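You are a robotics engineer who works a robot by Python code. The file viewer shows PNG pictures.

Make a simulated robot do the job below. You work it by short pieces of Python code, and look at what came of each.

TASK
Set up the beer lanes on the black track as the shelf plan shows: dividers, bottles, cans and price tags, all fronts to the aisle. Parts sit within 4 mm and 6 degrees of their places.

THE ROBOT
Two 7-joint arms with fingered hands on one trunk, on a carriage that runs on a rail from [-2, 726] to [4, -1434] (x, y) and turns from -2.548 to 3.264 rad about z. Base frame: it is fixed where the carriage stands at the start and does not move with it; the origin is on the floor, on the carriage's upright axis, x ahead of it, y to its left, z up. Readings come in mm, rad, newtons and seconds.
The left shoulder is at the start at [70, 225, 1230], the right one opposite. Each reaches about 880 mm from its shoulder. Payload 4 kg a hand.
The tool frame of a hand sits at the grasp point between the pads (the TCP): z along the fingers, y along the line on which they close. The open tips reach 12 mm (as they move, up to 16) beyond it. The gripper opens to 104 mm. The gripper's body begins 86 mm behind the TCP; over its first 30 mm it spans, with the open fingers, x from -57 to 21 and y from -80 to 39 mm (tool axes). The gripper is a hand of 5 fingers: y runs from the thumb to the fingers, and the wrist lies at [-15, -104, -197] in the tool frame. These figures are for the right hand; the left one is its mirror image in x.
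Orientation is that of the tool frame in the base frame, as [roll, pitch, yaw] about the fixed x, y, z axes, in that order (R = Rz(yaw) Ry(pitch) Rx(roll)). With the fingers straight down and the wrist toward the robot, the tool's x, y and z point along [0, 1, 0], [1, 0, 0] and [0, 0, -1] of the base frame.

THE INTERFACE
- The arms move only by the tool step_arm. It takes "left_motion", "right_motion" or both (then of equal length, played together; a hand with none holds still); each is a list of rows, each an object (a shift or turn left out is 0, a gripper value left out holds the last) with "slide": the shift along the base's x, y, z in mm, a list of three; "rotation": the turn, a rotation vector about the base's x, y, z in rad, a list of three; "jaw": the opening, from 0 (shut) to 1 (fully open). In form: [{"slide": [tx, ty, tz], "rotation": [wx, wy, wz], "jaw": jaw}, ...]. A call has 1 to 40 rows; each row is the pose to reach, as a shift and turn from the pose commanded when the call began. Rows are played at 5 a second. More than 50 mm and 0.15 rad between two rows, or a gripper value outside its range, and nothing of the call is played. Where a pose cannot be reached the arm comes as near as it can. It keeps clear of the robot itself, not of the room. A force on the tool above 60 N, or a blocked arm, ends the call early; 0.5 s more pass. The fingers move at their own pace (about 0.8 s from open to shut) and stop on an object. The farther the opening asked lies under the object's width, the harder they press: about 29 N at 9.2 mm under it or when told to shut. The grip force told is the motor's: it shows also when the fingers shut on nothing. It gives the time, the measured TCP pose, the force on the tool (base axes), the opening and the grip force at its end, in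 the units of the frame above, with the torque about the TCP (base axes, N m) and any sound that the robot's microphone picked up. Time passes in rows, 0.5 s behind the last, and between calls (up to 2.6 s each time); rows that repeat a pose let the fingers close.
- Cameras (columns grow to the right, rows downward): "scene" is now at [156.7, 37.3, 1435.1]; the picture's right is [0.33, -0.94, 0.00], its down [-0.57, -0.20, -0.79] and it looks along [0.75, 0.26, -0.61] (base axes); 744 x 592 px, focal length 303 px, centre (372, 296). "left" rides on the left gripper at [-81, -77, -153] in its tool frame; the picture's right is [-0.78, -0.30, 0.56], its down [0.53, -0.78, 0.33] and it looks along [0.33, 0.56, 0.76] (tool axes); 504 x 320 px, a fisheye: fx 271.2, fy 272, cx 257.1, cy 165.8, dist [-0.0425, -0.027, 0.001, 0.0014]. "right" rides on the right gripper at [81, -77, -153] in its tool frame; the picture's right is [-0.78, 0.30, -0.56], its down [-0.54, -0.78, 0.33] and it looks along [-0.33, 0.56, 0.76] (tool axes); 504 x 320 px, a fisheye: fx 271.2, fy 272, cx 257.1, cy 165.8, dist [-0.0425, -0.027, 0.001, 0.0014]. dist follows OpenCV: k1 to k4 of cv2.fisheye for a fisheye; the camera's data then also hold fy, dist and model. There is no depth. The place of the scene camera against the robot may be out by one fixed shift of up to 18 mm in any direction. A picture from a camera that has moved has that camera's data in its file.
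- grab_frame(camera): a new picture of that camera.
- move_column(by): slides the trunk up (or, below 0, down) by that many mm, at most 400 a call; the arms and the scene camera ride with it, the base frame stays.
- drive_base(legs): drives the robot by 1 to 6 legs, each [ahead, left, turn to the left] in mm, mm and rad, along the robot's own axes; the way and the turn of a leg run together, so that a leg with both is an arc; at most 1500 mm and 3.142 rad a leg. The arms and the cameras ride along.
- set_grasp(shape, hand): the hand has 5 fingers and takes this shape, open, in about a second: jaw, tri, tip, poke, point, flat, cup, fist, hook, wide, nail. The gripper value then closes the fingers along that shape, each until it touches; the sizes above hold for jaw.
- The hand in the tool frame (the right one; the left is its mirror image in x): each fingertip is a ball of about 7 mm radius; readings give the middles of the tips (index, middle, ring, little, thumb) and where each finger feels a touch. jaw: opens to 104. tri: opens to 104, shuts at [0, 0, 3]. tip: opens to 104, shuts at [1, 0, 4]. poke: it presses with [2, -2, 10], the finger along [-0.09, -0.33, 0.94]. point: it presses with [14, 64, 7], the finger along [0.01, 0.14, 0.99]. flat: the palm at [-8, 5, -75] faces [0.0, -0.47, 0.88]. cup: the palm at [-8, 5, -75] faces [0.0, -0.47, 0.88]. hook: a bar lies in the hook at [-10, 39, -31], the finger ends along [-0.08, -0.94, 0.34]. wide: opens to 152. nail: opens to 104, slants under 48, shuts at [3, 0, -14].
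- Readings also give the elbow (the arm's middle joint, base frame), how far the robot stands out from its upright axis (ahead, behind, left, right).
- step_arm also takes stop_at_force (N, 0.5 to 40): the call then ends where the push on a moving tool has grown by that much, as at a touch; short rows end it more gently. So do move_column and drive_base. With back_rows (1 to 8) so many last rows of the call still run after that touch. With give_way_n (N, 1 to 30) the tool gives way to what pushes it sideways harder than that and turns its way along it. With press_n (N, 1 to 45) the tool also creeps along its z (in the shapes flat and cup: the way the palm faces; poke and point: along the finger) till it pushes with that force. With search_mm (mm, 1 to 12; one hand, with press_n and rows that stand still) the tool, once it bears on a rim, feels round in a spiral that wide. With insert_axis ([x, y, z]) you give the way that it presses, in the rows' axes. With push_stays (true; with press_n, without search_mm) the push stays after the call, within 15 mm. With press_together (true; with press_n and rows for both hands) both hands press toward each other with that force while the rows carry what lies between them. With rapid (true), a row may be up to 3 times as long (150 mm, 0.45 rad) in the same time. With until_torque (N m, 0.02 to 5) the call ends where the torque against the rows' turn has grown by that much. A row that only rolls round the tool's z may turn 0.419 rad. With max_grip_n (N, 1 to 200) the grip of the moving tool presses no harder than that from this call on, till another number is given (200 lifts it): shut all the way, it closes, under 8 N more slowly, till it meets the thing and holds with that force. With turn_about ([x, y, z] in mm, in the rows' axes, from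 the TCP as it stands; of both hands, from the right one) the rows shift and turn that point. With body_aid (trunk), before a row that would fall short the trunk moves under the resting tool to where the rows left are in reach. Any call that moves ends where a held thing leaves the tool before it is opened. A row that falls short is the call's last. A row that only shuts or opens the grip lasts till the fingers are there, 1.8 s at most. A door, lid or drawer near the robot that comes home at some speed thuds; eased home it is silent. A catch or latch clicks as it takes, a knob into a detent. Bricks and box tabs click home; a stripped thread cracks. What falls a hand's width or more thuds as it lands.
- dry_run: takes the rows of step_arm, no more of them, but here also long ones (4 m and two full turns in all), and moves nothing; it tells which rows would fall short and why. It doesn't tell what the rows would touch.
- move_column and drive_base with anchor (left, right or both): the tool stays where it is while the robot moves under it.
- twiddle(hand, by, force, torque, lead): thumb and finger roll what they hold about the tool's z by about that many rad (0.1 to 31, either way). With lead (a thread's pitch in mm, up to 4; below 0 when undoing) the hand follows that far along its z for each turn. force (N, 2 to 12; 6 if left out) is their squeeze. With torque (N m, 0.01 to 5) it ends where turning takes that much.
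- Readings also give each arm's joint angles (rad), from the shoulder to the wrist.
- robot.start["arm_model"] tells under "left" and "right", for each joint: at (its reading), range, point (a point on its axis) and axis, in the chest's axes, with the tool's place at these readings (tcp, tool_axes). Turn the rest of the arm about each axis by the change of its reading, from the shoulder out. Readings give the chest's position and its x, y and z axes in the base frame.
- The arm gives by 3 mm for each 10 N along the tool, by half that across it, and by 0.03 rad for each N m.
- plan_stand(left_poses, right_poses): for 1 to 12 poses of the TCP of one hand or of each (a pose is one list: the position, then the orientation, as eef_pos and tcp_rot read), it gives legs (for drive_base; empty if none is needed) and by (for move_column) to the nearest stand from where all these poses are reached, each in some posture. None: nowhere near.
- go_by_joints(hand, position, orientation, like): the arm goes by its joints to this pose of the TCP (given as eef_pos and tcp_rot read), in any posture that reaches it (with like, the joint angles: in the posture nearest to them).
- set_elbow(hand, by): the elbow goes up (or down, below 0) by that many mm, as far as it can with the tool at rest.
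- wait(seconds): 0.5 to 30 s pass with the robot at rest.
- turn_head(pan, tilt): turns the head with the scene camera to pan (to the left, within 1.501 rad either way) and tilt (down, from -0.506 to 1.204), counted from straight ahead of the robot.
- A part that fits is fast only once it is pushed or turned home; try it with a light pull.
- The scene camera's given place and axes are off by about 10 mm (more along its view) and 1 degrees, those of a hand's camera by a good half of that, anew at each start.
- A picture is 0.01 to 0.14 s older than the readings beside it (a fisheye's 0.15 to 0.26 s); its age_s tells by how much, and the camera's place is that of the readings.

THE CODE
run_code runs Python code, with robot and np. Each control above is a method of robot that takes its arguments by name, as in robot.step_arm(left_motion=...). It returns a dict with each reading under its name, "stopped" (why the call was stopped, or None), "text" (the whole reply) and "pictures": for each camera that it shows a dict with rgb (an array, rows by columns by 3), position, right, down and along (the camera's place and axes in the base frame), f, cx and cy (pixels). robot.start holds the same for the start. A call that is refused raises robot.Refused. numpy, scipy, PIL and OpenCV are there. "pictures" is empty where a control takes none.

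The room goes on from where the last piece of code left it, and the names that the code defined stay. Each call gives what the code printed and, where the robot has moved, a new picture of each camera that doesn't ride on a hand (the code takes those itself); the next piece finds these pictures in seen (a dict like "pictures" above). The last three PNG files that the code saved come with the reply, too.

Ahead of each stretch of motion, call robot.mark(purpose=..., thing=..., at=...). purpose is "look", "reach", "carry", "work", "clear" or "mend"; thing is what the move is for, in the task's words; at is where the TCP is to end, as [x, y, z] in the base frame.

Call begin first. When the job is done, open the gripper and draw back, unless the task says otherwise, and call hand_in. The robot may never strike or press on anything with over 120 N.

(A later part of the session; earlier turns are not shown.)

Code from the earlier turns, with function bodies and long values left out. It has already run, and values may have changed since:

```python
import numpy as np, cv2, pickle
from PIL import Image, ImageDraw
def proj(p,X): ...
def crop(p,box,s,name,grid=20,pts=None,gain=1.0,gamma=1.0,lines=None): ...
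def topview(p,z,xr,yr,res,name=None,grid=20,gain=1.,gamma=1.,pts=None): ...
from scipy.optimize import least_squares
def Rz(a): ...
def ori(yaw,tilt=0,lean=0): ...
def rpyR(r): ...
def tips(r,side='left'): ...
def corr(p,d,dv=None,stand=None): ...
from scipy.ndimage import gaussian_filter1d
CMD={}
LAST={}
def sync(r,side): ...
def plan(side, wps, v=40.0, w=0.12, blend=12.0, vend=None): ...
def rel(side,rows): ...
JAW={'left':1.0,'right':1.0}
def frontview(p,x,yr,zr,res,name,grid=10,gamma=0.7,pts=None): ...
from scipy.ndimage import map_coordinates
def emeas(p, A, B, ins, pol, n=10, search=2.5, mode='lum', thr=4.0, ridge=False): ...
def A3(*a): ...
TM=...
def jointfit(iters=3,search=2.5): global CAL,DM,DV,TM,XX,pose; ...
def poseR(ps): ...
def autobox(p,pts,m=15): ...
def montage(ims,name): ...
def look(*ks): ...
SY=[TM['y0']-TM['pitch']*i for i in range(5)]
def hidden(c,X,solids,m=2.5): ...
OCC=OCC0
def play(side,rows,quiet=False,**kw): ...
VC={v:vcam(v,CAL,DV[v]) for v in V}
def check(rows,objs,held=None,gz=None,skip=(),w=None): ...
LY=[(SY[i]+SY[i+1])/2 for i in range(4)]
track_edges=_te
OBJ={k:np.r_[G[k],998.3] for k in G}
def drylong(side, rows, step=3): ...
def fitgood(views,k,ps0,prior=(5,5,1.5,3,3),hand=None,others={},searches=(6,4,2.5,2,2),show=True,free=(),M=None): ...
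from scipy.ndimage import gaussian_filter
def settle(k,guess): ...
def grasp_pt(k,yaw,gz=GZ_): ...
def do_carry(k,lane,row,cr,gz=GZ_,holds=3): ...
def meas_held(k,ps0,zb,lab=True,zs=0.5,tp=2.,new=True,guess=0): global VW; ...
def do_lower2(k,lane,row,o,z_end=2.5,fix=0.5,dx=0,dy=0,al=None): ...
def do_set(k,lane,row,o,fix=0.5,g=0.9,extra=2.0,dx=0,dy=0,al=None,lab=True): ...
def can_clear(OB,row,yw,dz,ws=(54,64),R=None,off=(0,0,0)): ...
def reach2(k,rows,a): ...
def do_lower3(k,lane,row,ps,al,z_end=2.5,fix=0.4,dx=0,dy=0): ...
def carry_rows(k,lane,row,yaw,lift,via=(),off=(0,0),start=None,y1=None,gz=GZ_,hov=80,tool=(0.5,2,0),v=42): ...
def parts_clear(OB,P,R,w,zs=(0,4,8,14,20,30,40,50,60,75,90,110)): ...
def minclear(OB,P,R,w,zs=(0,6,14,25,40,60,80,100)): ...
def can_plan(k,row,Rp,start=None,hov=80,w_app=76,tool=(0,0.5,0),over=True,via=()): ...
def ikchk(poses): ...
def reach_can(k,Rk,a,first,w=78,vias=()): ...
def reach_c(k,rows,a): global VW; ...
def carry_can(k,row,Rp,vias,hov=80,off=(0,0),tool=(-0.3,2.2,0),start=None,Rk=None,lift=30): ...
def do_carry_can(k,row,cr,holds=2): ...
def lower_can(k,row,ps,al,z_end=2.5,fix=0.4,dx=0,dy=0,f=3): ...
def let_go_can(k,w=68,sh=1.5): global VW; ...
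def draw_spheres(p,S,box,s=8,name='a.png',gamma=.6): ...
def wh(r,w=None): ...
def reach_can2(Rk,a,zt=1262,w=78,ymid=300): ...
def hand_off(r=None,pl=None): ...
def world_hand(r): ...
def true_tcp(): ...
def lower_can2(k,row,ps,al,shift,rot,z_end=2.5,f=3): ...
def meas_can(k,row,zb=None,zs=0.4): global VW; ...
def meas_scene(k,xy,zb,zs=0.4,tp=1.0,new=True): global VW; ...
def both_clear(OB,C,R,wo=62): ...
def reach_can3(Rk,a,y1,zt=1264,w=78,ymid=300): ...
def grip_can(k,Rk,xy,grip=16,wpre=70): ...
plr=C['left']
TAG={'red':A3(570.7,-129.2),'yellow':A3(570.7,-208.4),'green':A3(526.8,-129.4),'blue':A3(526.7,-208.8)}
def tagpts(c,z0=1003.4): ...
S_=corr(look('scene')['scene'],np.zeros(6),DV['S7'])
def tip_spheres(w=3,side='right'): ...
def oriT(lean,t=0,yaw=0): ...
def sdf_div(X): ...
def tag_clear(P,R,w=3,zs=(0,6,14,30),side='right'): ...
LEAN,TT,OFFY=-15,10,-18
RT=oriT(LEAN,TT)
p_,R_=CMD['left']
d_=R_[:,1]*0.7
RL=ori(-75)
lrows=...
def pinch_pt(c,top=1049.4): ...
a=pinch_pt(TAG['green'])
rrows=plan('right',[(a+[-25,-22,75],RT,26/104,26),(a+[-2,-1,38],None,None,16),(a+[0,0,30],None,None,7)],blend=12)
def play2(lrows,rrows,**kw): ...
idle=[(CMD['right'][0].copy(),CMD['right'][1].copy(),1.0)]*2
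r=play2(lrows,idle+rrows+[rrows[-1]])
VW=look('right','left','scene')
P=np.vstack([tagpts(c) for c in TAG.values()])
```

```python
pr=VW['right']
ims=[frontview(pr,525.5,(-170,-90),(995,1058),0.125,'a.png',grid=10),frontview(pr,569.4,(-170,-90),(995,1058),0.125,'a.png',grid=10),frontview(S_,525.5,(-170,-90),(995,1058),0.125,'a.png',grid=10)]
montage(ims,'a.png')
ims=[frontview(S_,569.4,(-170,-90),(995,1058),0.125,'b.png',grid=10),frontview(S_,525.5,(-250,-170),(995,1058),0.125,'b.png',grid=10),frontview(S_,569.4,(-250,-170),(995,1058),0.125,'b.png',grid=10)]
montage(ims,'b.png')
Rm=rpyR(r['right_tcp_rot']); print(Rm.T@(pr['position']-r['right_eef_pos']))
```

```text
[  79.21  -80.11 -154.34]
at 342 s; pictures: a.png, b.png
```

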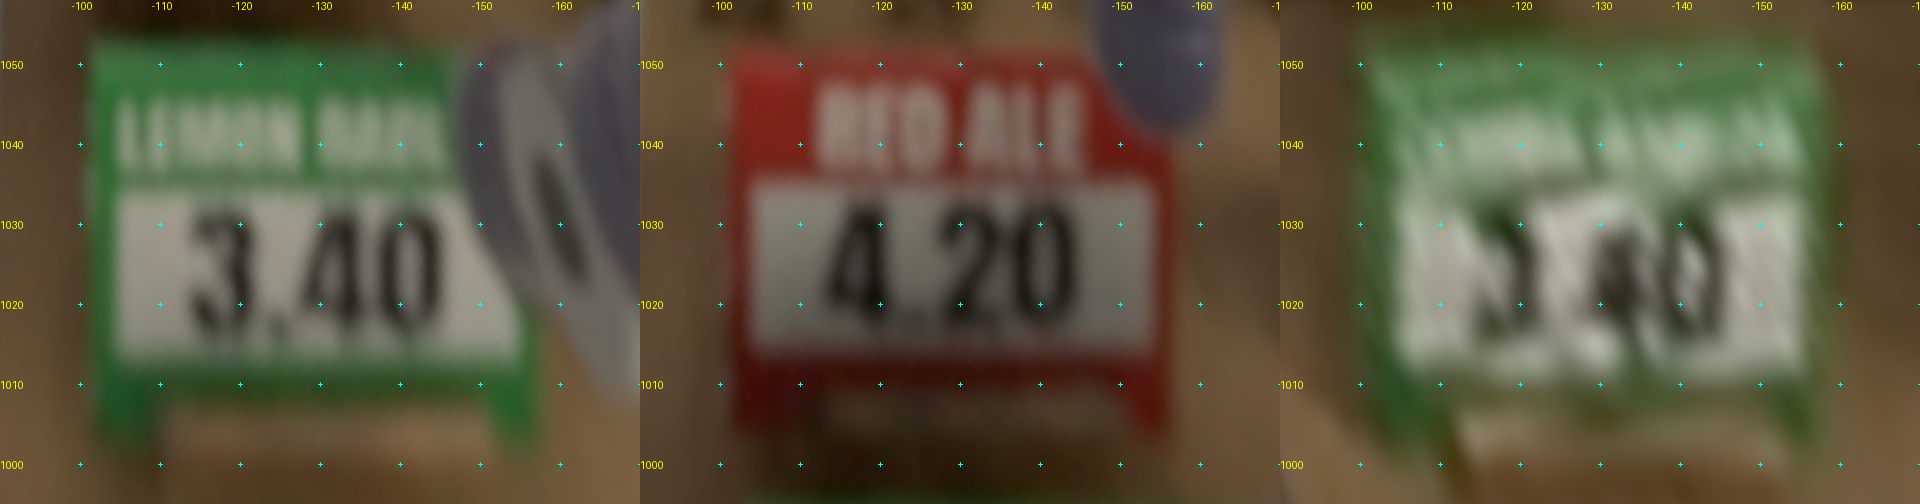

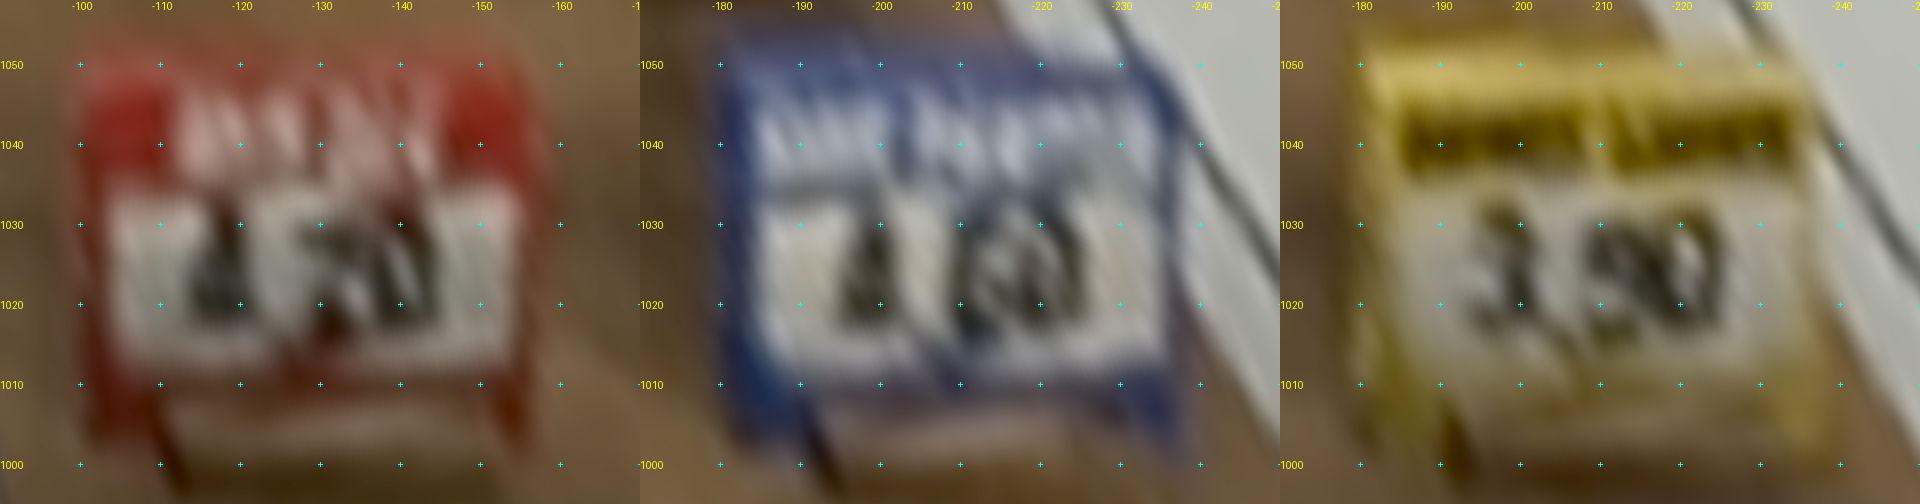

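```python
TW,TH,TTK=56.,47.,2.6
UU,VV=np.meshgrid(np.arange(27,-27.01,-0.75),np.arange(46,7.9,-0.75))
def tagX(ps,U,Vv,d=-TTK/2): return np.stack([0*U+d,U,Vv],-1)@poseR(ps).T+ps[:3]
def samp(p,X):
    u=proj(p,X.reshape(-1,3)); a=p.get('_f')
    if a is None: a=p['_f']=p['rgb'].astype(np.float32)
    return np.stack([map_coordinates(a[...,i],[u[:,1],u[:,0]],order=1,mode='nearest') for i in range(3)],-1).reshape(X.shape),u
def rhand(r,grow=1.0,off=0):
    S,N=tip_spheres(max(r['right_width'],0)); S=S[N!='cam'].copy(); S[:,:3]=np.array(r['right_eef_pos'])+off+S[:,:3]@rpyR(r['right_tcp_rot']).T; S[:,3]+=grow; return S
def occl(o,X,S):
    X=X.reshape(-1,3); d=X-o; t=np.clip((d@(S[:,:3]-o).T)/(d*d).sum(1)[:,None],0,1)
    return (np.linalg.norm(o+t[...,None]*d[:,None]-S[None,:,:3],axis=2)<S[:,3]).any(1)
TEX={}; TPS={n:np.r_[c,1002.4,0,0,0] for n,c in TAG.items()}
def make_tex(n,p,ps,r):
    X=tagX(ps,UU,VV); T,u=samp(p,X); m=~occl(p['position'],X,rhand(r,1.5)).reshape(UU.shape); TEX[n]=(T,m); return m.mean()
def fit_tag(n,views,ps0,r,prior=(4,4,4,6,10,8),vmin=8,show=True,name='a.png',blur={'right':0.0,'scene':1.2,'left':1.0}):
    T0,m0=TEX[n]; x=np.array(ps0,float); S=rhand(r,1.5); M={}
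    for sg in (2.5,1.2,0.4):
        for v,p in views.items():
            X=tagX(x,UU,VV); u=proj(p,X.reshape(-1,3)).reshape(*UU.shape,2); Hh,Ww=p['rgb'].shape[:2]
            M[v]=m0&~occl(p['position'],X,S).reshape(UU.shape)&(VV>=vmin)&(u[...,0]>2)&(u[...,1]>2)&(u[...,0]<Ww-3)&(u[...,1]<Hh-3)
        def bl(A,m,s): return gaussian_filter(A*m[...,None],(s/.75,s/.75,0))/np.maximum(gaussian_filter(m*1.,s/.75),1e-3)[...,None]
        def res(x,sh=False):
            out=[(x-ps0)/prior]
            for v,p in views.items():
                m=M[v]
                if m.sum()<200: continue
                A=bl(samp(p,tagX(x,UU,VV))[0],m,sg)[m]; B=bl(T0,m,np.hypot(sg,blur[v]))[m]; e=[]
                for c in range(3):
                    D=np.c_[B[:,c],B.mean(1),np.ones(len(B)),B[:,c]*UU[m]/28,B[:,c]*VV[m]/23]; e.append(A[:,c]-D@np.linalg.lstsq(D,A[:,c],rcond=None)[0])
                e=np.concatenate(e)/A.std(0).mean(); out.append(e*(1.5 if v=='right' else 0.6))
                if sh: print('   ',v,'rel rms %.2f'%e.std(),'pts',m.sum())
            return np.concatenate(out)
        for it in range(5):
            r0=res(x); J=np.stack([(res(x+np.eye(6)[i]*.05)-r0)/.05 for i in range(6)],1); dx=-np.linalg.solve(J.T@J,J.T@r0); x=x+dx
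            if np.abs(dx).max()<.03: break
    if show:
        res(x,True); c=tagX(x,A3(28,-28,28,-28),A3(0,0,47,47),0)
        print('tag',n,x,'+-',np.sqrt(np.diag(np.linalg.inv(J.T@J))),'\n    bottom L',c[0],'R',c[1],' top L',c[2],'R',c[3])
    return x
def tag_outline(ps):
    e=lambda a,b,n:np.linspace(a,b,n)
    Q=np.vstack([e((28,0),(28,47),8),e((28,47),(-28,47),8),e((-28,47),(-28,0),8),e((-28,0),(28,0),8),[(25.3,10.4),(25.3,32.1),(-25.3,10.4),(-25.3,32.1)]]); return tagX(ps,Q[:,0],Q[:,1])
print(make_tex('green',pr,TPS['green'],r),make_tex('red',pr,TPS['red'],r))
for n in ('green','red'):
    fit_tag(n,{'right':pr},TPS[n]+[1.5,1,-1,1,3,2],r)
    fit_tag(n,{'scene':S_},TPS[n],{**r,'right_eef_pos':[0,0,0]},prior=(.01,4,4,.01,.01,.01))
    for nm in ('R0','R1'):
        fit_tag(n,{'scene':corr(VC[nm],np.zeros(6),DV[nm])},TPS[n],{**r,'right_eef_pos':[0,0,0]},prior=(.01,4,4,.01,.01,.01))
```

```text
0.8678485092667204 0.9535320977706151
    right rel rms 0.00 pts 3231
tag green [ 526.8  -129.4  1002.39   -0.      0.     -0.  ] +- [0.13 0.07 0.22 0.11 0.09 0.09] 
    bottom L [ 526.8  -101.4  1002.39] R [ 526.8  -157.4  1002.39]  top L [ 526.8  -101.4  1049.39] R [ 526.8  -157.4  1049.39]
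    scene rel rms 0.44 pts 3231
tag green [ 526.8  -129.68 1001.19   -0.      0.      0.  ] +- [0.01 0.05 0.06 0.01 0.01 0.01] 
    bottom L [ 526.8  -101.68 1001.19] R [ 526.8  -157.68 1001.19]  top L [ 526.8  -101.68 1048.19] R [ 526.8  -157.68 1048.19]
    scene rel rms 0.34 pts 3231
tag green [ 526.8  -128.26 1015.28    0.     -0.      0.  ] +- [0.01 0.16 0.22 0.01 0.01 0.01] 
    bottom L [ 526.8  -100.26 1015.28] R [ 526.8  -156.26 1015.28]  top L [ 526.8  -100.26 1062.28] R [ 526.8  -156.26 1062.28]
    scene rel rms 0.47 pts 3231
tag green [ 526.8  -119.06  988.55   -0.     -0.     -0.  ] +- [0.01 0.24 0.28 0.01 0.01 0.01] 
    bottom L [526.8  -91.06 988.55] R [ 526.8  -147.06  988.55]  top L [ 526.8   -91.06 1035.55] R [ 526.8  -147.06 1035.55]
    right rel rms 0.00 pts 3550
tag red [ 570.71 -129.2  1002.39    0.      0.     -0.  ] +- [0.21 0.08 0.25 0.12 0.15 0.14] 
    bottom L [ 570.71 -101.2  1002.39] R [ 570.71 -157.2  1002.39]  top L [ 570.71 -101.2  1049.39] R [ 570.71 -157.2  1049.39]
    scene rel rms 0.37 pts 3550
tag red [ 570.7  -129.25 1001.08   -0.      0.      0.  ] +- [0.01 0.05 0.07 0.01 0.01 0.01] 
    bottom L [ 570.7  -101.25 1001.08] R [ 570.7  -157.25 1001.08]  top L [ 570.7  -101.25 1048.08] R [ 570.7  -157.25 1048.08]
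    scene rel rms 0.33 pts 3550
tag red [ 570.7  -127.09  995.08   -0.      0.      0.  ] +- [0.01 0.06 0.14 0.01 0.01 0.01] 
    bottom L [570.7  -99.09 995.08] R [ 570.7  -155.09  995.08]  top L [ 570.7   -99.09 1042.08] R [ 570.7  -155.09 1042.08]
    scene rel rms 0.54 pts 3550
tag red [ 570.7  -130.   1003.87   -0.      0.     -0.  ] +- [0.01 0.09 0.12 0.01 0.01 0.01] 
    bottom L [ 570.7  -102.   1003.87] R [ 570.7  -158.   1003.87]  top L [ 570.7  -102.   1050.87] R [ 570.7  -158.   1050.87]
at 342 s; pictures: none, as the robot has not moved
```

```python
TN={'green':'Lemon Radler price tag','blue':'Oak Porter price tag','red':'Red Ale price tag','yellow':'Honey Lager price tag'}
TL={'red':0,'green':1,'yellow':2,'blue':3}
def shots():
    global VW
    VW=look('right','left','scene'); VW['scene']=corr(VW['scene'],np.zeros(6),DV['S7']); return VW
def show_tag(ps,extra=np.zeros((0,3)),name='a.png',views=('right','scene','left'),pad=22):
    ims=[]
    for v in views:
        p=VW[v]; P=np.r_[tag_outline(ps),extra]; u=proj(p,P)
        if not(0<u[:,0].mean()<p['rgb'].shape[1] and 0<u[:,1].mean()<p['rgb'].shape[0]): continue
        b=autobox(p,P,pad); ims.append(crop(p,b,max(3,min(640//(b[2]-b[0]),760//(b[3]-b[1]))),name,grid=0,gamma=.75,pts=P))
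    montage(ims,name)
n='green'; a=pinch_pt(TAG[n])
rows=plan('right',[(a+[0,0,12],RT,None,12),(a,None,18/104,8)],blend=4)
r=play('right',rows+[(a,RT,0.)],max_grip_n=9); print(r['right_fingertips'])
shots(); ps=fit_tag(n,{'right':VW['right']},TPS[n],r); show_tag(ps,tips(r,'right')[[0,4]],views=('right','scene'),pad=30)
```

```text
t 344.7 n 5 stop  pos [ 525.7 -147.9 1042.1] err [-1.1 -0.5 -0.8] rerr [-0.38  0.1   0.11] F [-0.8, 0.8, 0.4] T [-0.01, 0.07, -0.02] w 0.0 gf 9.8
     right_touch [[2.2, -2.2, -0.6], None, None, None, [-0.3, -6.0, 4.2]]
[[2.4, 1.7, 3.0], [-8.4, -3.5, -53.7], [-24.8, -7.7, -60.9], [-36.1, -7.6, -66.8], [0.4, -10.7, 3.5]]
    right rel rms 0.19 pts 2676
tag green [ 529.67 -130.64 1000.81   -0.04   -5.31    0.25] +- [0.16 0.07 0.24 0.11 0.1  0.11] 
    bottom L [ 529.55 -102.64 1000.79] R [ 529.79 -158.64 1000.83]  top L [ 525.2  -102.63 1047.59] R [ 525.44 -158.63 1047.63]
at 345 s; pictures: scene, a.png
```

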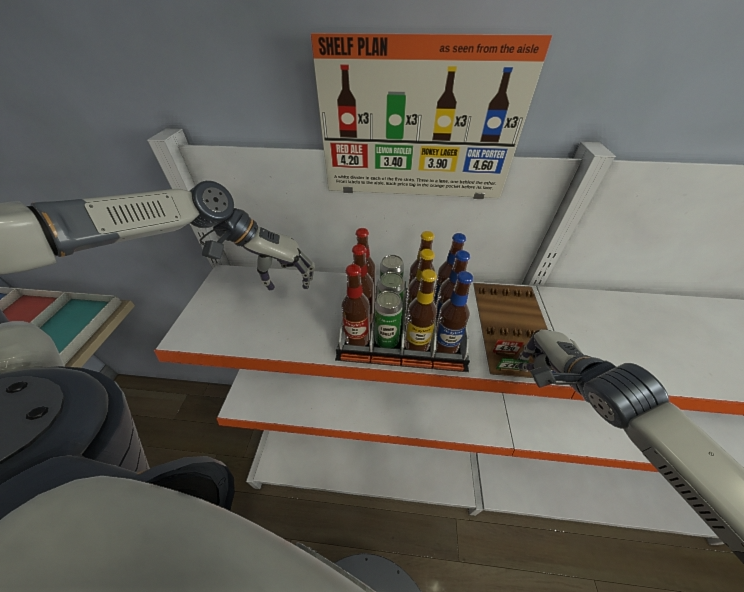

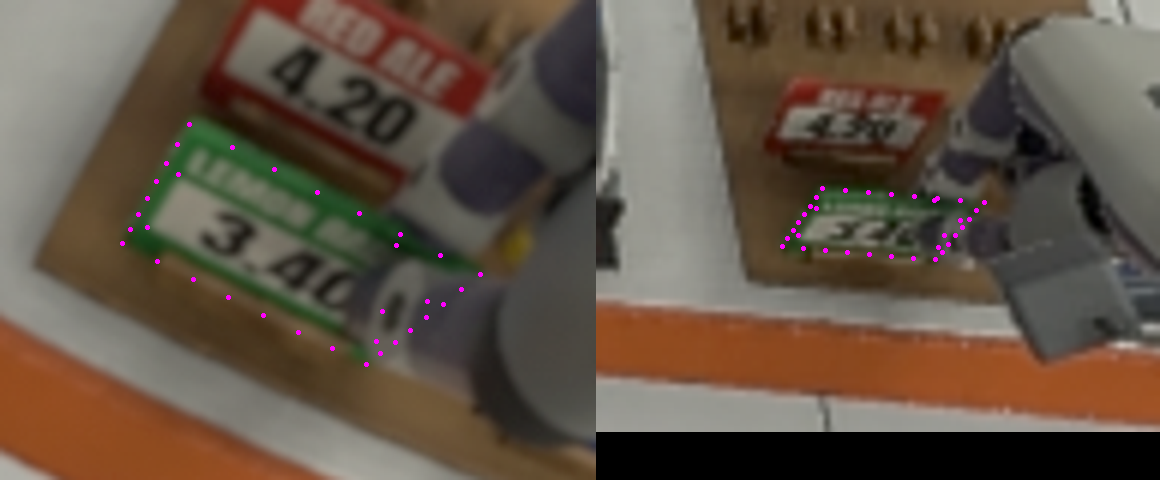

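```python
print('red as reference'); pred=fit_tag('red',{'right':VW['right']},TPS['red'],r)
def carry_tag(n,xh=512.,zh=1072.,R=None,xp=499.,zp=1080.):
    p,R0=CMD['right']; yl=LY[TL[n]]+OFFY+0.5; R=R0 if R is None else R
    W=[(p+[-1.2,0,12],None,None,6),(A3(p[0]-4,p[1],max(zp,p[2]+35)),None,None,16),(A3(xp,min(p[1]+70,-75),zp+4),None,None,34),(A3(xp,yl-35,zp),R,None,42),(A3(xh-3,yl-4,zh+3),None,None,20),(A3(xh,yl,zh),None,None,7)]
    return plan('right',W,blend=10)
cr=carry_tag(n)
print(len(cr),min(list(tag_clear(q[0],q[1],zs=(0,)).values())[0][0] for q in cr),drylong('right',cr,2))
robot.mark(purpose='carry',thing=TN[n],at=[517.7,LY[TL[n]]+OFFY,1042])
Tg0=(ps.copy(),CMD['right'][0].copy())
r=play('right',cr+[cr[-1]]*2); print(r['right_fingertips'],r['right_joint angles'])
shots(); g=ps.copy(); g[:3]+=CMD['right'][0]-Tg0[1]
ps=fit_tag(n,{'right':VW['right']},g,r)
SLOT=lambda lane:np.linspace((517.7,LY[lane]-28.7,1012),(517.7,LY[lane]+28.7,1012),7)
show_tag(ps,SLOT(TL[n]))
```

```text
red as reference
    right rel rms 0.12 pts 3048
tag red [ 571.61 -130.15 1002.76   -0.09    0.03    0.25] +- [0.22 0.08 0.23 0.13 0.17 0.18] 
    bottom L [ 571.49 -102.15 1002.71] R [ 571.73 -158.15 1002.8 ]  top L [ 571.52 -102.08 1049.71] R [ 571.76 -158.08 1049.8 ]
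every row is in reach
right 
13 12.5 True
t 348.1 n 15 stop  pos [ 511.1  129.3 1072.2] err [-0.9   0.02  0.2 ] rerr [-0.38  0.04  0.1 ] F [0.45, 0.25, -0.08] T [0.01, -0.01, 0.01] w 0.0 gf 9.2
     right_touch [[1.0, -2.4, 3.3], None, None, None, [1.1, -5.4, 3.7]]
[[1.7, 2.4, 3.8], [-7.9, -2.6, -58.1], [-25.6, -4.1, -66.4], [-36.9, -6.7, -70.4], [-0.4, -9.9, 2.5]] [0.661, 0.012, -1.255, 1.676, 0.019, -1.159, 1.007]
    right rel rms 0.22 pts 2689
tag green [ 519.19  146.69 1026.67   -2.02  -12.51    8.82] +- [0.2  0.08 0.29 0.13 0.09 0.1 ] 
    bottom L [ 515.11  174.37 1025.71] R [ 523.27  119.   1027.63]  top L [ 504.81  174.45 1071.56] R [ 512.96  119.08 1073.49]
at 348 s; pictures: scene, a.png
```

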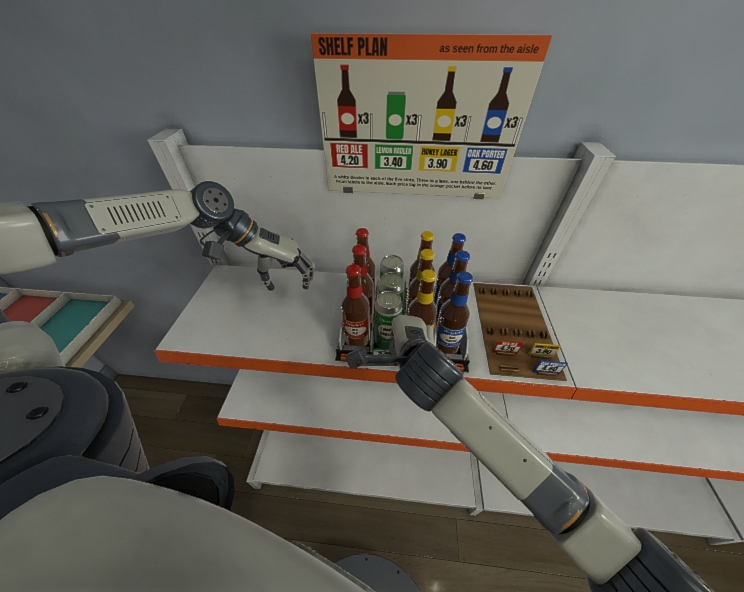

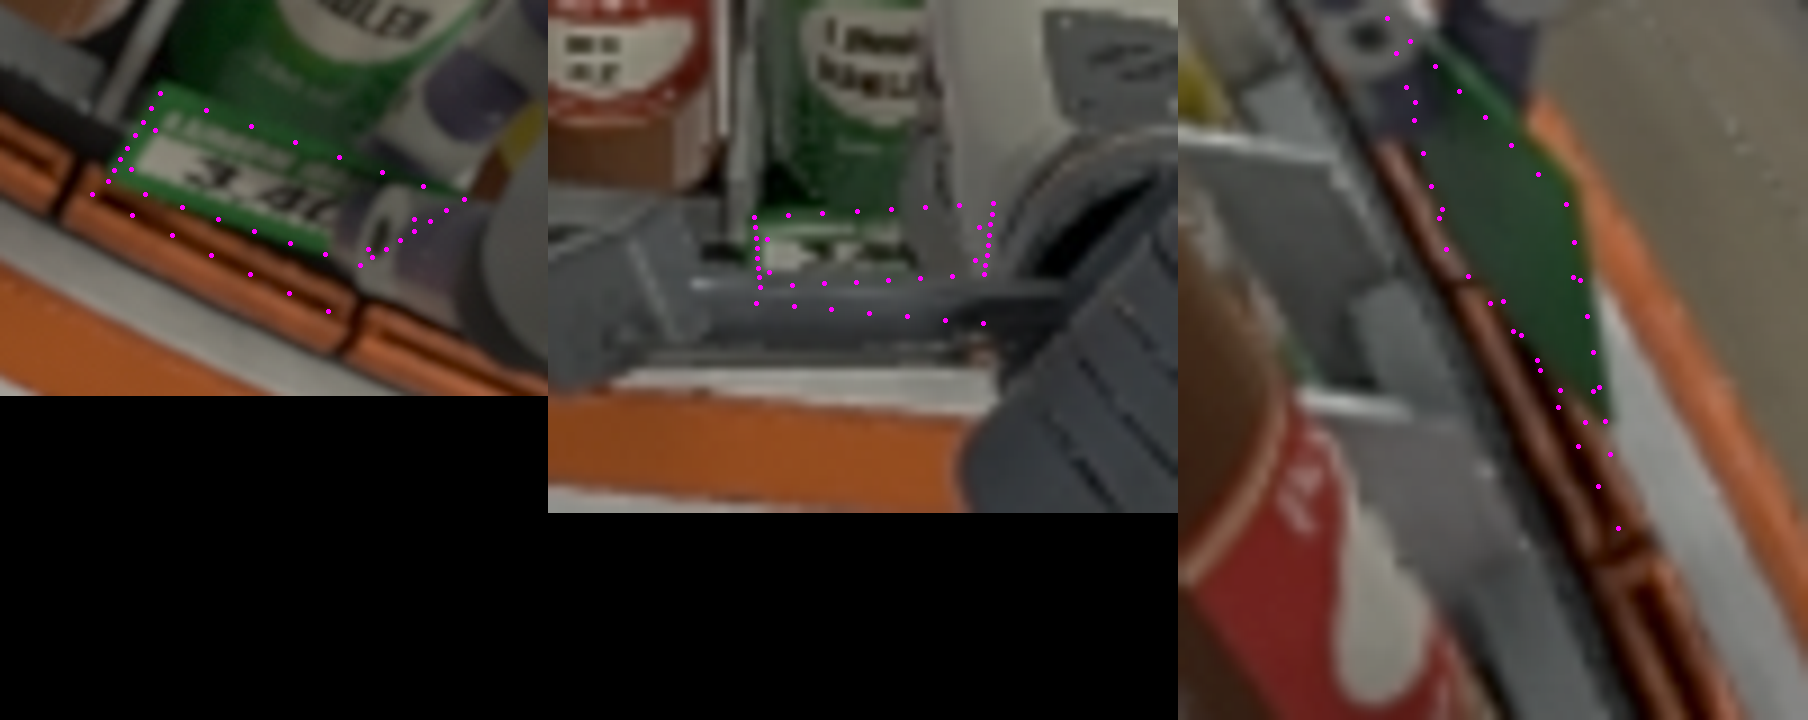

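```python
def stackims(ims,name):
    I=Image.new('RGB',(max(i.width for i in ims),sum(i.height for i in ims))); y=0
    for i in ims: I.paste(i,(0,y)); y+=i.height
    I.save(name)
stackims([topview(p,1012,(495,550),(30,270),0.16,grid=10,gamma=.7) for p in (VW['right'],VW['left'],plr)],'a.png')
pl=VW['left']; crop(pl,(318,8,372,72),16,'b.png',grid=0,gamma=.6,pts=tagX(ps,A3(28,-28,28,-28),A3(0,0,47,47),0))
print(VW['right']['position'],VW['left']['position'])
```

```text
[ 392.63  180.61 1209.23] [ 517.55  427.97 1276.61]
at 348 s; pictures: a.png, b.png
```

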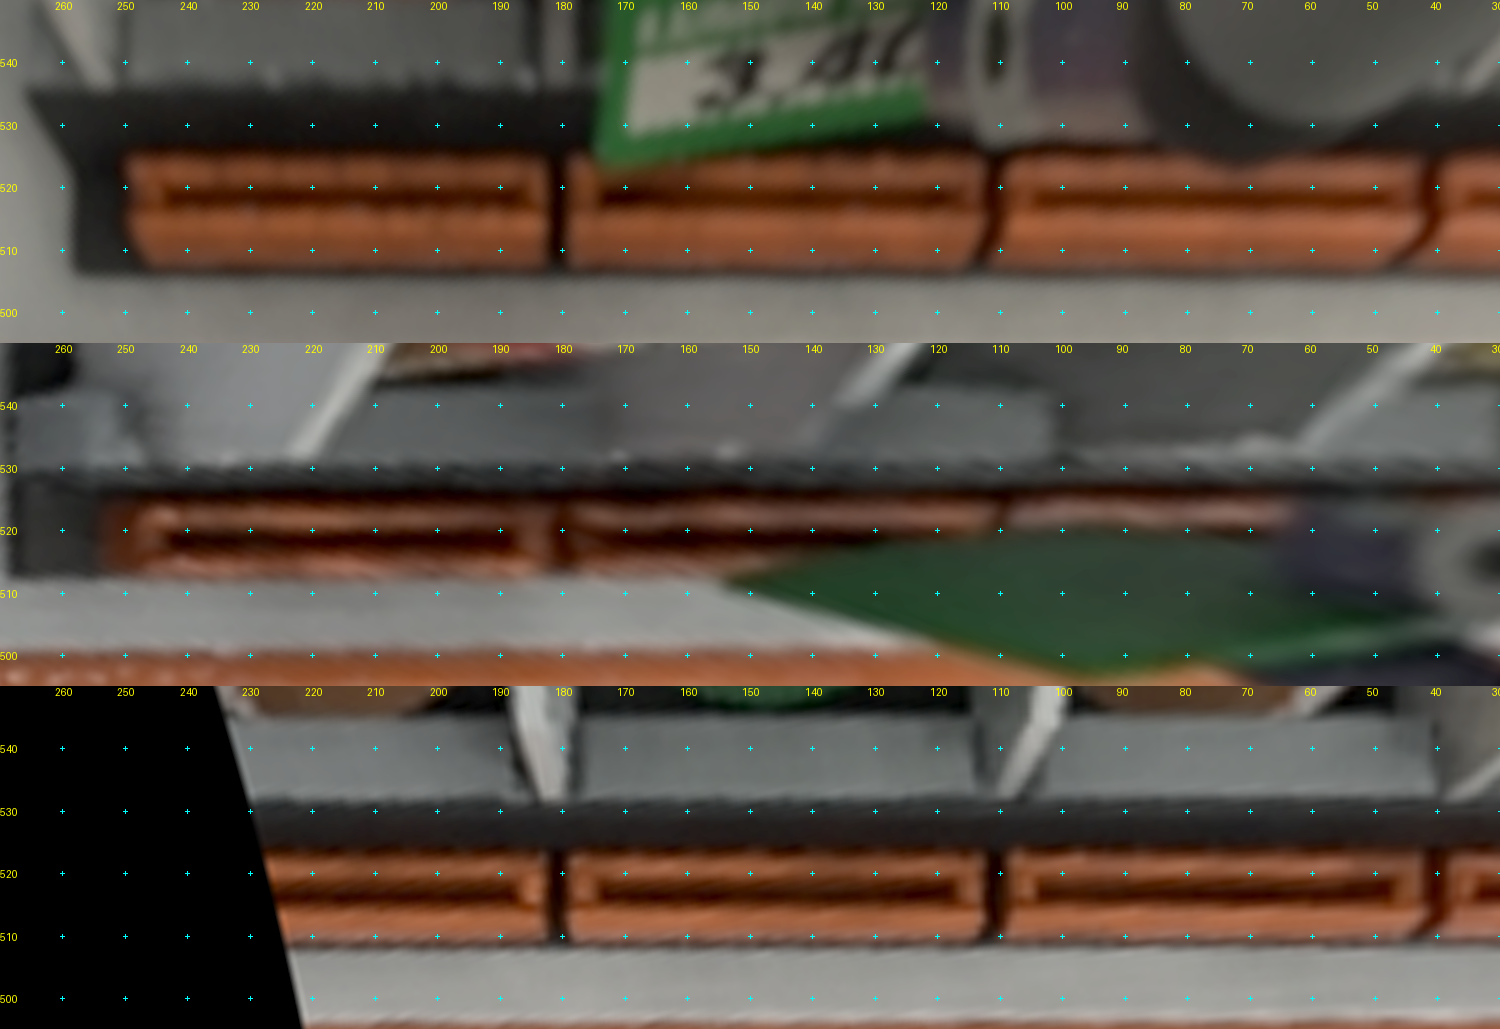

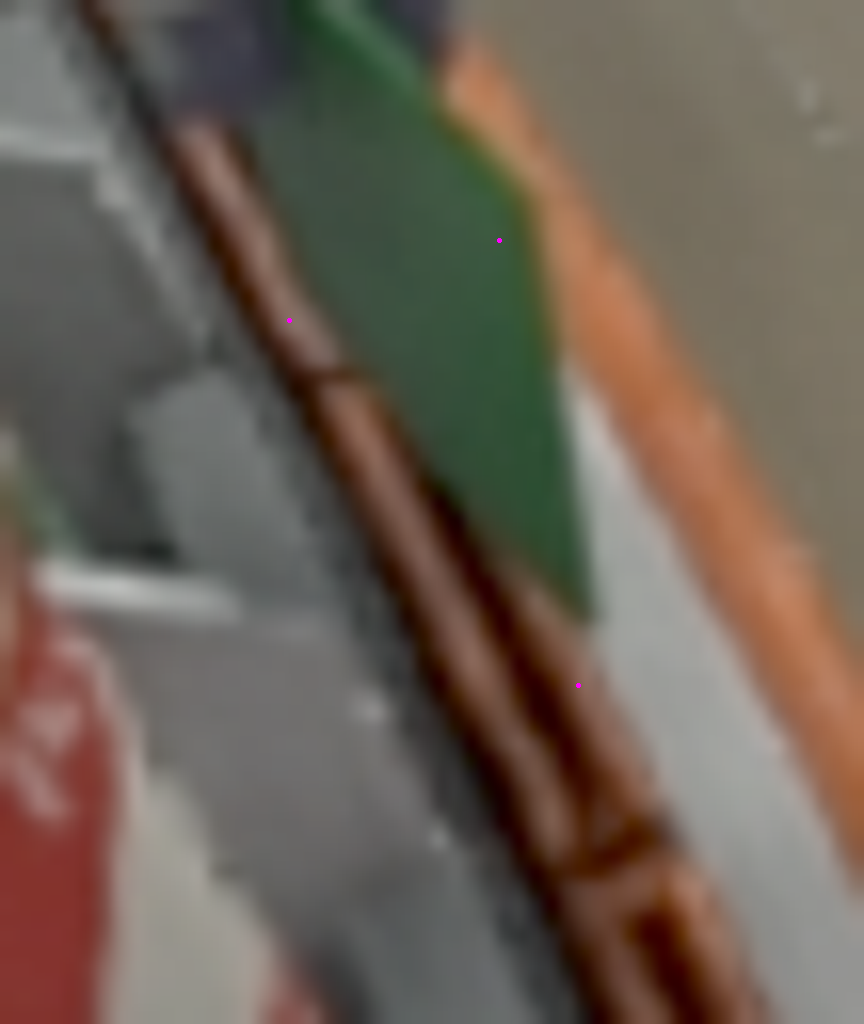

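```python
_H0=Rz(TM['yaw']); _o=A3(630,112,0); TF=lambda X:(np.asarray(X,float)-_o)@_H0.T+_o
def slot_c(lane): return TF(A3(517.7,LY[lane],1012))
def pocket_edges(c):
    E=[]
    for y in LY: E.append(('pb',TF(A3(524.3,y+28,1012)),TF(A3(524.3,y-28,1012)),(-1,0,0),1,7,'red',False))
    for y in SY[1:4]: E.append(('pg',TF(A3(514,y,1011)),TF(A3(523,y,1011)),(0,1,0),-1,3,'red',True))
    z=998.4 if c[0]<505 else 1002.9
    E.append(('pf',TF(A3(511.6,-30,z)),TF(A3(511.6,255,z)),(-1,0,0),1,24,'blue',False))
    return E+[e for e in track_edges(TM,c) if e[0] in('fa','sf') or (e[0]=='fb' and c[0]>480)]
def tag_box(ps): return np.array([[d,u,v] for d in(-1.3,1.3) for u in(-28,28) for v in(0,47)])@poseR(ps).T+ps[:3]
SEATED={}
def reg_cam(p,r,ps,show=True):
    x=np.zeros(6); S=rhand(r,3.); sol=OCC+[tag_box(q) for q in list(SEATED.values())+([ps] if ps is not None else [])]; E=pocket_edges(p['position'])
    for se in (3,2,2):
        c=corr(p,np.zeros(6),x); m=[]
        for j,e in enumerate(E):
            for t,u,nr,g in emeas(c,e[1],e[2],e[3],e[4],e[5],se,e[6],thr=(1.5 if e[7] else 3),ridge=e[7]):
                X=e[1]+(e[2]-e[1])*t
                if occl(c['position'],X,S)[0] or hidden(c,X+[0,0,3.5],sol,2.5): continue
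                m.append((j,*X,*u,*nr))
        m=np.array(m)
        f=lambda x:np.r_[((proj(corr(p,np.zeros(6),x),m[:,1:4])-m[:,4:6])*m[:,6:8]).sum(1)/.5,x/[.2,.2,.2,1.2,1.2,1.2]]
        x=least_squares(f,x,loss='cauchy',f_scale=1.5).x
    if show:
        e=f(x)[:-6]*.5; nms=np.array([E[int(j)][0] for j in m[:,0]]); print('  cam',x,' '.join('%s %.1f(%d)'%(n,np.median(e[nms==n]),(nms==n).sum()) for n in dict.fromkeys(nms.tolist())))
    return corr(p,np.zeros(6),x)
def tag_sil(ps,c,vmin=0):
    R=poseR(ps); o=R.T@(c-ps[:3]); near=np.sign(o[0])*1.3; out=[]
    for nm,A,B,nv in (('L',(28,max(vmin,0)+3),(28,44),(0,1,0)),('R',(-28,max(vmin,0)+3),(-28,44),(0,-1,0)),('T',(25,47),(-25,47),(0,0,1)),('B',(25,0),(-25,0),(0,0,-1))):
        if nm=='B' and vmin>0: continue
        nv=np.array(nv); d=-near if nv@(o-A3(0,*A))>0 else near
        for t in np.linspace(0,1,10): out.append((nm,A3(d,*(np.array(A)*(1-t)+np.array(B)*t)),A3(0,B[0]-A[0],B[1]-A[1]),nv))
    return out
def half_edge(p,u,nr,tg,se=4.):
    a=p.get('_f')
    if a is None: a=p['_f']=p['rgb'].astype(np.float32)
    s=np.arange(-se-2,se+2.01,.25); Q=u+s[:,None,None]*nr+np.array([-.7,0,.7])[None,:,None]*tg
    pr=np.stack([map_coordinates(a[...,i],[Q[...,1],Q[...,0]],order=1,mode='nearest').mean(1) for i in range(3)],1); pr=gaussian_filter1d(pr,1.5,axis=0,mode='nearest')
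    ch=(pr/np.maximum(pr.sum(1,keepdims=True),30))@COLV[0]; g=-np.gradient(ch,.25)*np.exp(-.5*(s/(1.5*se))**2); i=8+int(np.argmax(g[8:-8]))
    if g[i]<0.015: return None
    A,B=pr[max(i-8,0)],pr[min(i+8,len(s)-1)]; f=(pr-A)@(B-A)/max((B-A)@(B-A),1e-6)
    for j in sorted(range(i-6,i+6),key=lambda j:abs(j-i)):
        if f[j]<=.5<f[j+1]: return s[j]+.25*(.5-f[j])/(f[j+1]-f[j])
COLS={'green':A3(-.6,1,-.4),'blue':A3(-.7,-.3,1),'red':A3(1,-.9,-.1),'yellow':A3(.2,.8,-1)}; COLV=[None]
CTR=A3(79.2,-80.1,-154.3)
def fit_tag2(n,r,ps0,use_left=True,vmin=0,s0=1.0,sp=0.03,pinch=0.8,prior=(4,4,4,6,10,8),reg=True):
    COLV[0]=COLS[n]; T0,m0=TEX[n]; S=rhand(r,1.5); x=np.r_[ps0,s0]; x0=x.copy()
    if reg:
        VW['right']=reg_cam(VW['right'],r,ps0)
        if use_left: VW['left']=reg_cam(VW['left'],r,ps0)
    pr,pl=VW['right'],VW['left']; Rm=rpyR(r['right_tcp_rot']); F=np.array(r['right_fingertips']); mid=pr['position']+Rm@((F[0]+F[4])/2-CTR)
    TX=lambda x:tagX(x[:6],(UU-8)*x[6]+8,(VV-25)*x[6]+25)
    bl=lambda A,m,s:gaussian_filter(A*m[...,None],(s/.75,s/.75,0))/np.maximum(gaussian_filter(m*1.,s/.75),1e-3)[...,None]
    for sg,se in ((2.5,5),(1.2,4),(0.6,2.5),(0.4,2)):
        m=m0&~occl(pr['position'],TX(x),S).reshape(UU.shape)&(VV>=max(vmin,8)); B=bl(T0,m,sg)[m]; ME=[]
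        if use_left:
            for nm,X,Tg,nv in tag_sil(x[:6],pl['position'],vmin):
                R=poseR(x[:6]); Xw=R@X+x[:3]; u=proj(pl,Xw)
                if not(6<u[0]<497 and 6<u[1]<313) or occl(pl['position'],Xw,S)[0] or hidden(pl,Xw,OCC+[tag_box(q) for q_,q in SEATED.items() if q_!=n],1.5): continue
                tg=proj(pl,Xw+R@Tg*1e-3)-u; tg/=np.linalg.norm(tg); nr=A3(-tg[1],tg[0])
                if nr@(u-proj(pl,R@A3(0,0,23.5)+x[:3]))<0: nr=-nr
                d=half_edge(pl,u,nr,tg,se)
                if d is not None: ME.append((nm,X,u+d*nr,nr))
        def res(x,sh=False):
            out=[(x-x0)/np.r_[prior,sp]]; A=bl(samp(pr,TX(x))[0],m,sg)[m]; e=[]
            for c in range(3):
                D=np.c_[B[:,c],B.mean(1),np.ones(len(B)),B[:,c]*UU[m]/28,B[:,c]*VV[m]/23]; e.append(A[:,c]-D@np.linalg.lstsq(D,A[:,c],rcond=None)[0])
            e=np.concatenate(e)/A.std(0).mean(); out.append(e*0.5)
            dp=(mid-x[:3])@poseR(x[:6])[:,0]
            if pinch: out.append([dp/pinch])
            if ME:
                el=((proj(pl,np.array([q[1] for q in ME])@poseR(x[:6]).T+x[:3])-np.array([q[2] for q in ME]))*np.array([q[3] for q in ME])).sum(1); out.append(np.sign(el)*np.sqrt(np.log1p((el/.6)**2))*1.3)
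            if sh:
                print('  tex rms %.2f scale %.3f pinch off %.1f'%(e.std(),x[6],dp),'pinch uv',(poseR(x[:6]).T@(mid-x[:3]))[1:])
                if ME: nms=np.array([q[0] for q in ME]); print('  left',' '.join('%s %.1f/%.1f(%d)'%(q,np.median(el[nms==q]),np.median(abs(el[nms==q])),(nms==q).sum()) for q in dict.fromkeys(nms.tolist())))
            return np.concatenate(out)
        st=np.r_[[.05]*6,.001]
        for it in range(6):
            r0=res(x); J=np.stack([(res(x+np.eye(7)[i]*st)-r0)/st[i] for i in range(7)],1); dx=-np.linalg.solve(J.T@J,J.T@r0); x=x+0.8*dx
            if np.abs(dx).max()<.03: break
    res(x,True); c=tagX(x[:6],A3(28,-28,28,-28),A3(0,0,47,47),0)
    print('tag',n,x[:6],'+-',np.sqrt(np.diag(np.linalg.inv(J.T@J)))[:6],'\n    bottom L',c[0],'R',c[1],' top L',c[2],'R',c[3],' slot',slot_c(TL[n]))
    return x[:6]
print(rpyR(r['right_tcp_rot']).T@(VW['right']['position']-r['right_eef_pos']))
ps=fit_tag2(n,r,ps+[-3.5,1,4,0,0,0])
show_tag(ps,SLOT(TL[n]),views=('right','left'),pad=14)
```

```text
[  78.2   -78.91 -151.99]
  cam [ 0.04  0.18  0.24 -0.82 -0.01  0.89] pb -0.6(11) pg -0.1(6) pf 0.3(24) fa 0.4(5) sf 0.1(20)
  cam [ 0.09  0.14  0.14 -0.39  1.45  0.31] pb -0.2(18) pg 0.1(3) pf 0.0(8) fb -0.1(6) fa -0.9(7) sf -0.3(15)
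  tex rms 0.23 scale 0.988 pinch off -1.4 pinch uv [-17.92  38.44]
  left L 0.1/0.1(9) R -1.1/1.1(5) T -0.2/0.4(6) B -0.6/0.6(10)
tag green [ 516.46  147.48 1029.25   -2.38  -12.57    8.78] +- [0.18 0.16 0.23 0.36 0.24 0.24] 
    bottom L [ 512.44  175.16 1028.11] R [ 520.48  119.79 1030.38]  top L [ 502.04  175.53 1073.95] R [ 510.08  120.16 1076.22]  slot [ 517.61  146.49 1012.  ]
at 348 s; pictures: a.png
```

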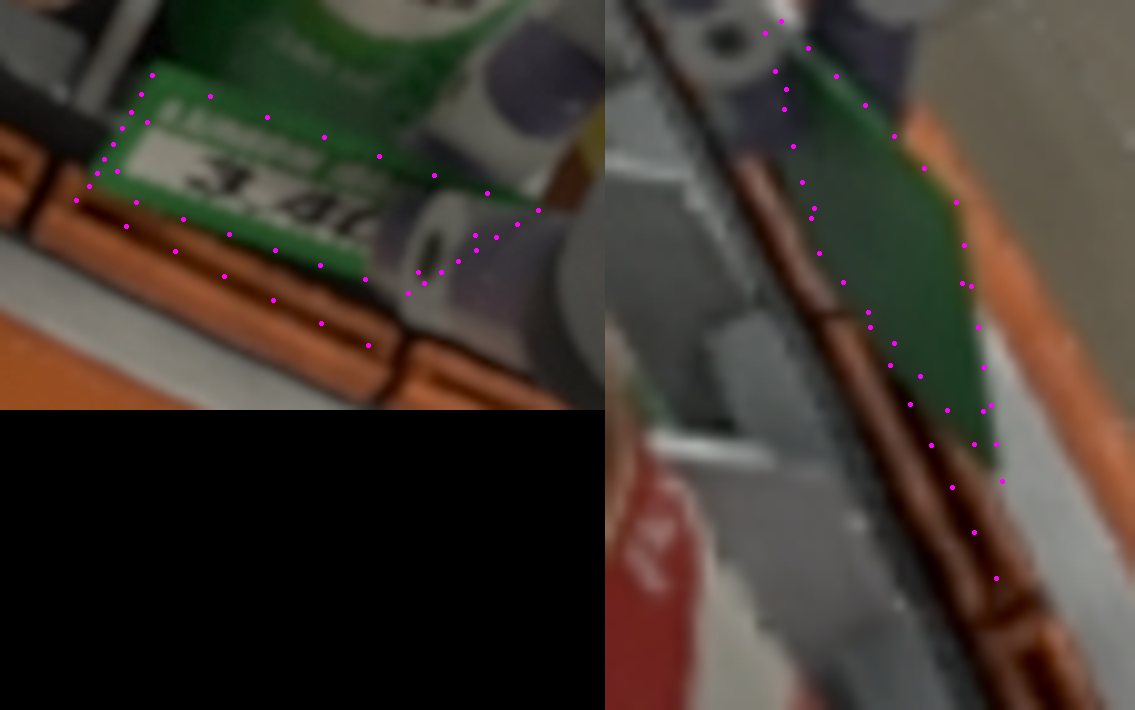

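```python
CTR=A3(78.7,-79.5,-153.2)
def tcpR(): return VW['right']['position']-rpyR(LAST['r']['right_tcp_rot'])@CTR
def tag_move(ps,tg):
    T=tcpR(); dR=poseR(tg)@poseR(ps).T; d=dR@(T-ps[:3])+tg[:3]-T
    return CMD['right'][0]+d,dR@CMD['right'][1],T+d
tg=np.r_[slot_c(TL[n])+[0.2,0,4.5],0,ps[4],0.15]
p1,R1_,T1=tag_move(ps,tg); print(CMD['right'][0],p1,T1)
print('final clearance',tag_clear(T1+[8.3,0,-13.5],R1_,w=0))
rows=plan('right',[(p1+[0,0,3],R1_,None,5),(p1,None,None,4)],w=0.06,blend=5)
r=play('right',rows+[rows[-1]]*2); print(r['right_fingertips'])
shots(); ps=fit_tag2(n,r,tg); show_tag(ps,SLOT(TL[n]),views=('right','left'),pad=24)
```

```text
[ 512.    129.28 1072.  ] [ 510.81  127.5  1058.51] [ 509.99  127.23 1058.51]
final clearance {'idx': (3.1, 'div', -11), 'thumb': (9.0, 'div', 3), 'ring': (10.3, 'yM', -42)}
t 349.4 n 6 stop  pos [ 510.4  127.7 1056.8] err [-0.41  0.2  -1.71] rerr [-0.08 -0.29 -0.01] F [-0.19, 0.89, -0.31] T [-0.03, -0.03, 0.01] w 0.0 gf 9.2
     right_touch [[2.4, -2.2, 3.4], None, None, None, [0.9, -5.2, 4.7]]
[[1.7, 2.4, 3.8], [-7.9, -2.6, -58.1], [-25.6, -4.1, -66.4], [-36.9, -6.7, -70.4], [1.0, -9.8, 1.6]]
  cam [ 0.05  0.1   0.09 -1.82  0.42  1.38] pb -0.8(7) pg -0.0(3) pf 0.4(12) fa 0.1(5) sf 0.1(15)
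  cam [ 0.09  0.17  0.13 -0.32  2.09  0.46] pb -0.4(16) pg 0.1(4) pf 0.1(7) fb -0.1(6) fa -0.7(7) sf -0.4(17)
  tex rms 0.25 scale 0.999 pinch off -2.3 pinch uv [-16.72  40.67]
  left L -0.3/0.3(10) R 0.8/1.3(2) T -0.1/0.3(7) B -0.6/0.6(10)
tag green [ 518.2   147.75 1017.59    1.31  -13.06   -0.33] +- [0.2  0.16 0.25 0.33 0.21 0.23] 
    bottom L [ 518.22  175.74 1018.21] R [ 518.18  119.76 1016.97]  top L [ 507.59  174.73 1063.98] R [ 507.56  118.75 1062.74]  slot [ 517.61  146.49 1012.  ]
at 349 s; pictures: scene, a.png
```

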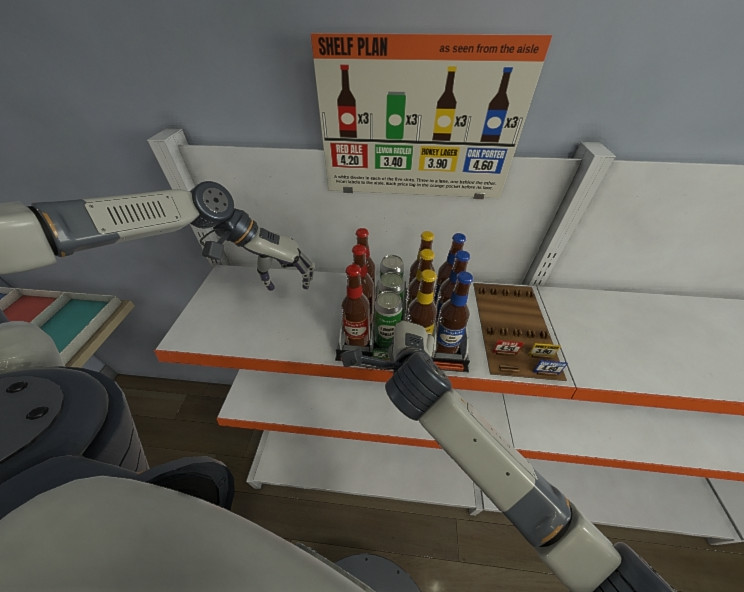

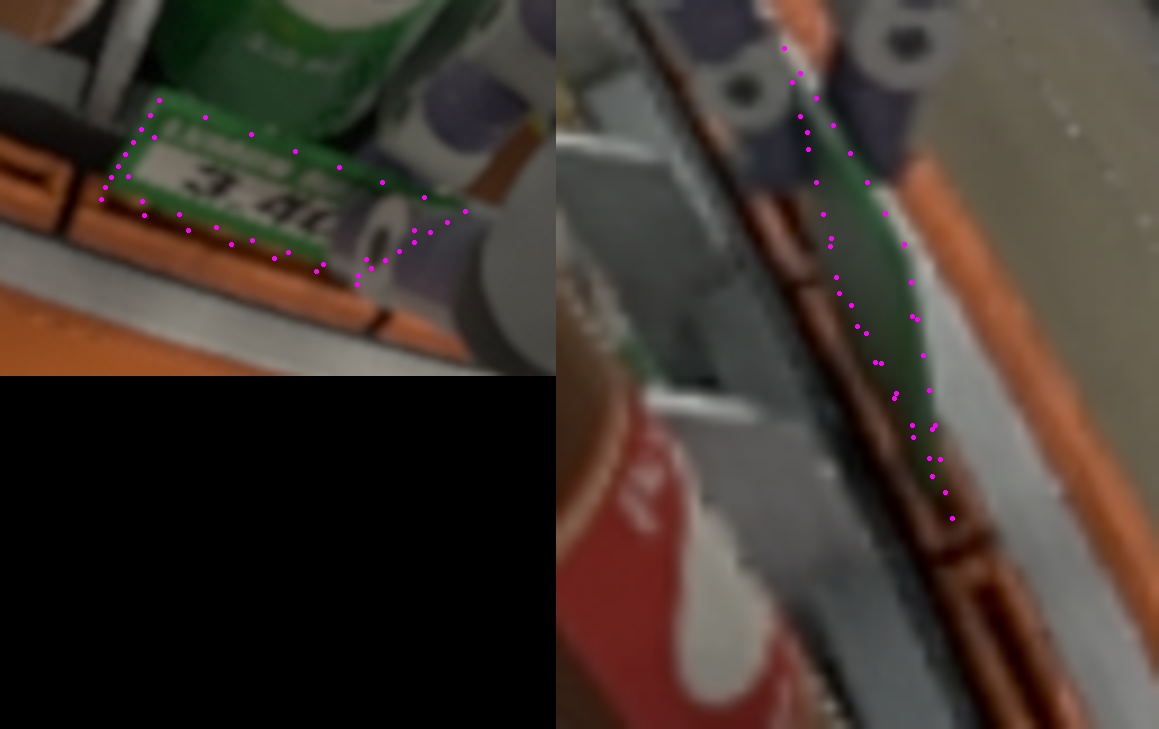

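```python
tg=np.r_[slot_c(TL[n])+[0.3,0.2,3.5],0.4,ps[4],0.]
p1,R1_,T1=tag_move(ps,tg)
rows=[(p1,R1_,0.),(p1+[0,0,-3],R1_,0.),(p1+[0.4,0,-6],R1_,0.),(p1+[0.9,0,-8.5],R1_,0.),(p1+[0.9,0,-8.5],R1_,0.),(p1+[0.9,0,-8.5],R1_,0.)]
r=play('right',rows,stop_at_force=3.5); print(r['right_fingertips'])
shots(); ps=fit_tag2(n,r,tg+[0.5,0,-8.5,0,0,0],vmin=9); show_tag(ps,SLOT(TL[n]),views=('right','left'),pad=24)
```

```text
t 350.8 n 6 stop  pos [ 510.1  126.2 1047.6] err [-1.37 -0.87 -0.62] rerr [-0.3   0.16 -0.01] F [-0.19, -1.33, 2.35] T [0.04, -0.01, 0.0] w 0.0 gf 9.0
     right_touch [[1.4, -0.8, 4.2], None, None, None, [1.8, -4.1, 3.0]]
[[2.4, 3.4, 4.0], [-7.9, -2.6, -58.1], [-25.6, -4.1, -66.4], [-36.9, -6.7, -70.4], [2.3, -9.2, 4.2]]
  cam [ 0.04  0.09  0.21 -1.66  0.74  1.93] pb -0.6(7) pg 0.1(3) pf 0.3(12) fa -0.2(5) sf 0.0(12)
  cam [ 0.09  0.15  0.09 -0.33  1.69  0.39] pb -0.6(10) pg 0.1(4) pf -0.2(5) fb -0.2(6) fa -0.8(7) sf -0.3(17)
  tex rms 0.71 scale 0.925 pinch off -0.5 pinch uv [-9.96 51.58]
  left L -0.4/0.4(10) R -0.5/0.5(4) T 0.3/0.6(6)
tag green [ 523.87  153.57 1002.65   17.32  -18.     -3.8 ] +- [0.29 0.22 0.36 0.37 0.22 0.25] 
    bottom L [ 523.07  180.41 1010.58] R [524.67 126.73 994.72]  top L [ 508.31  167.37 1053.25] R [ 509.91  113.69 1037.4 ]  slot [ 517.61  146.49 1012.  ]
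at 351 s; pictures: scene, a.png
```

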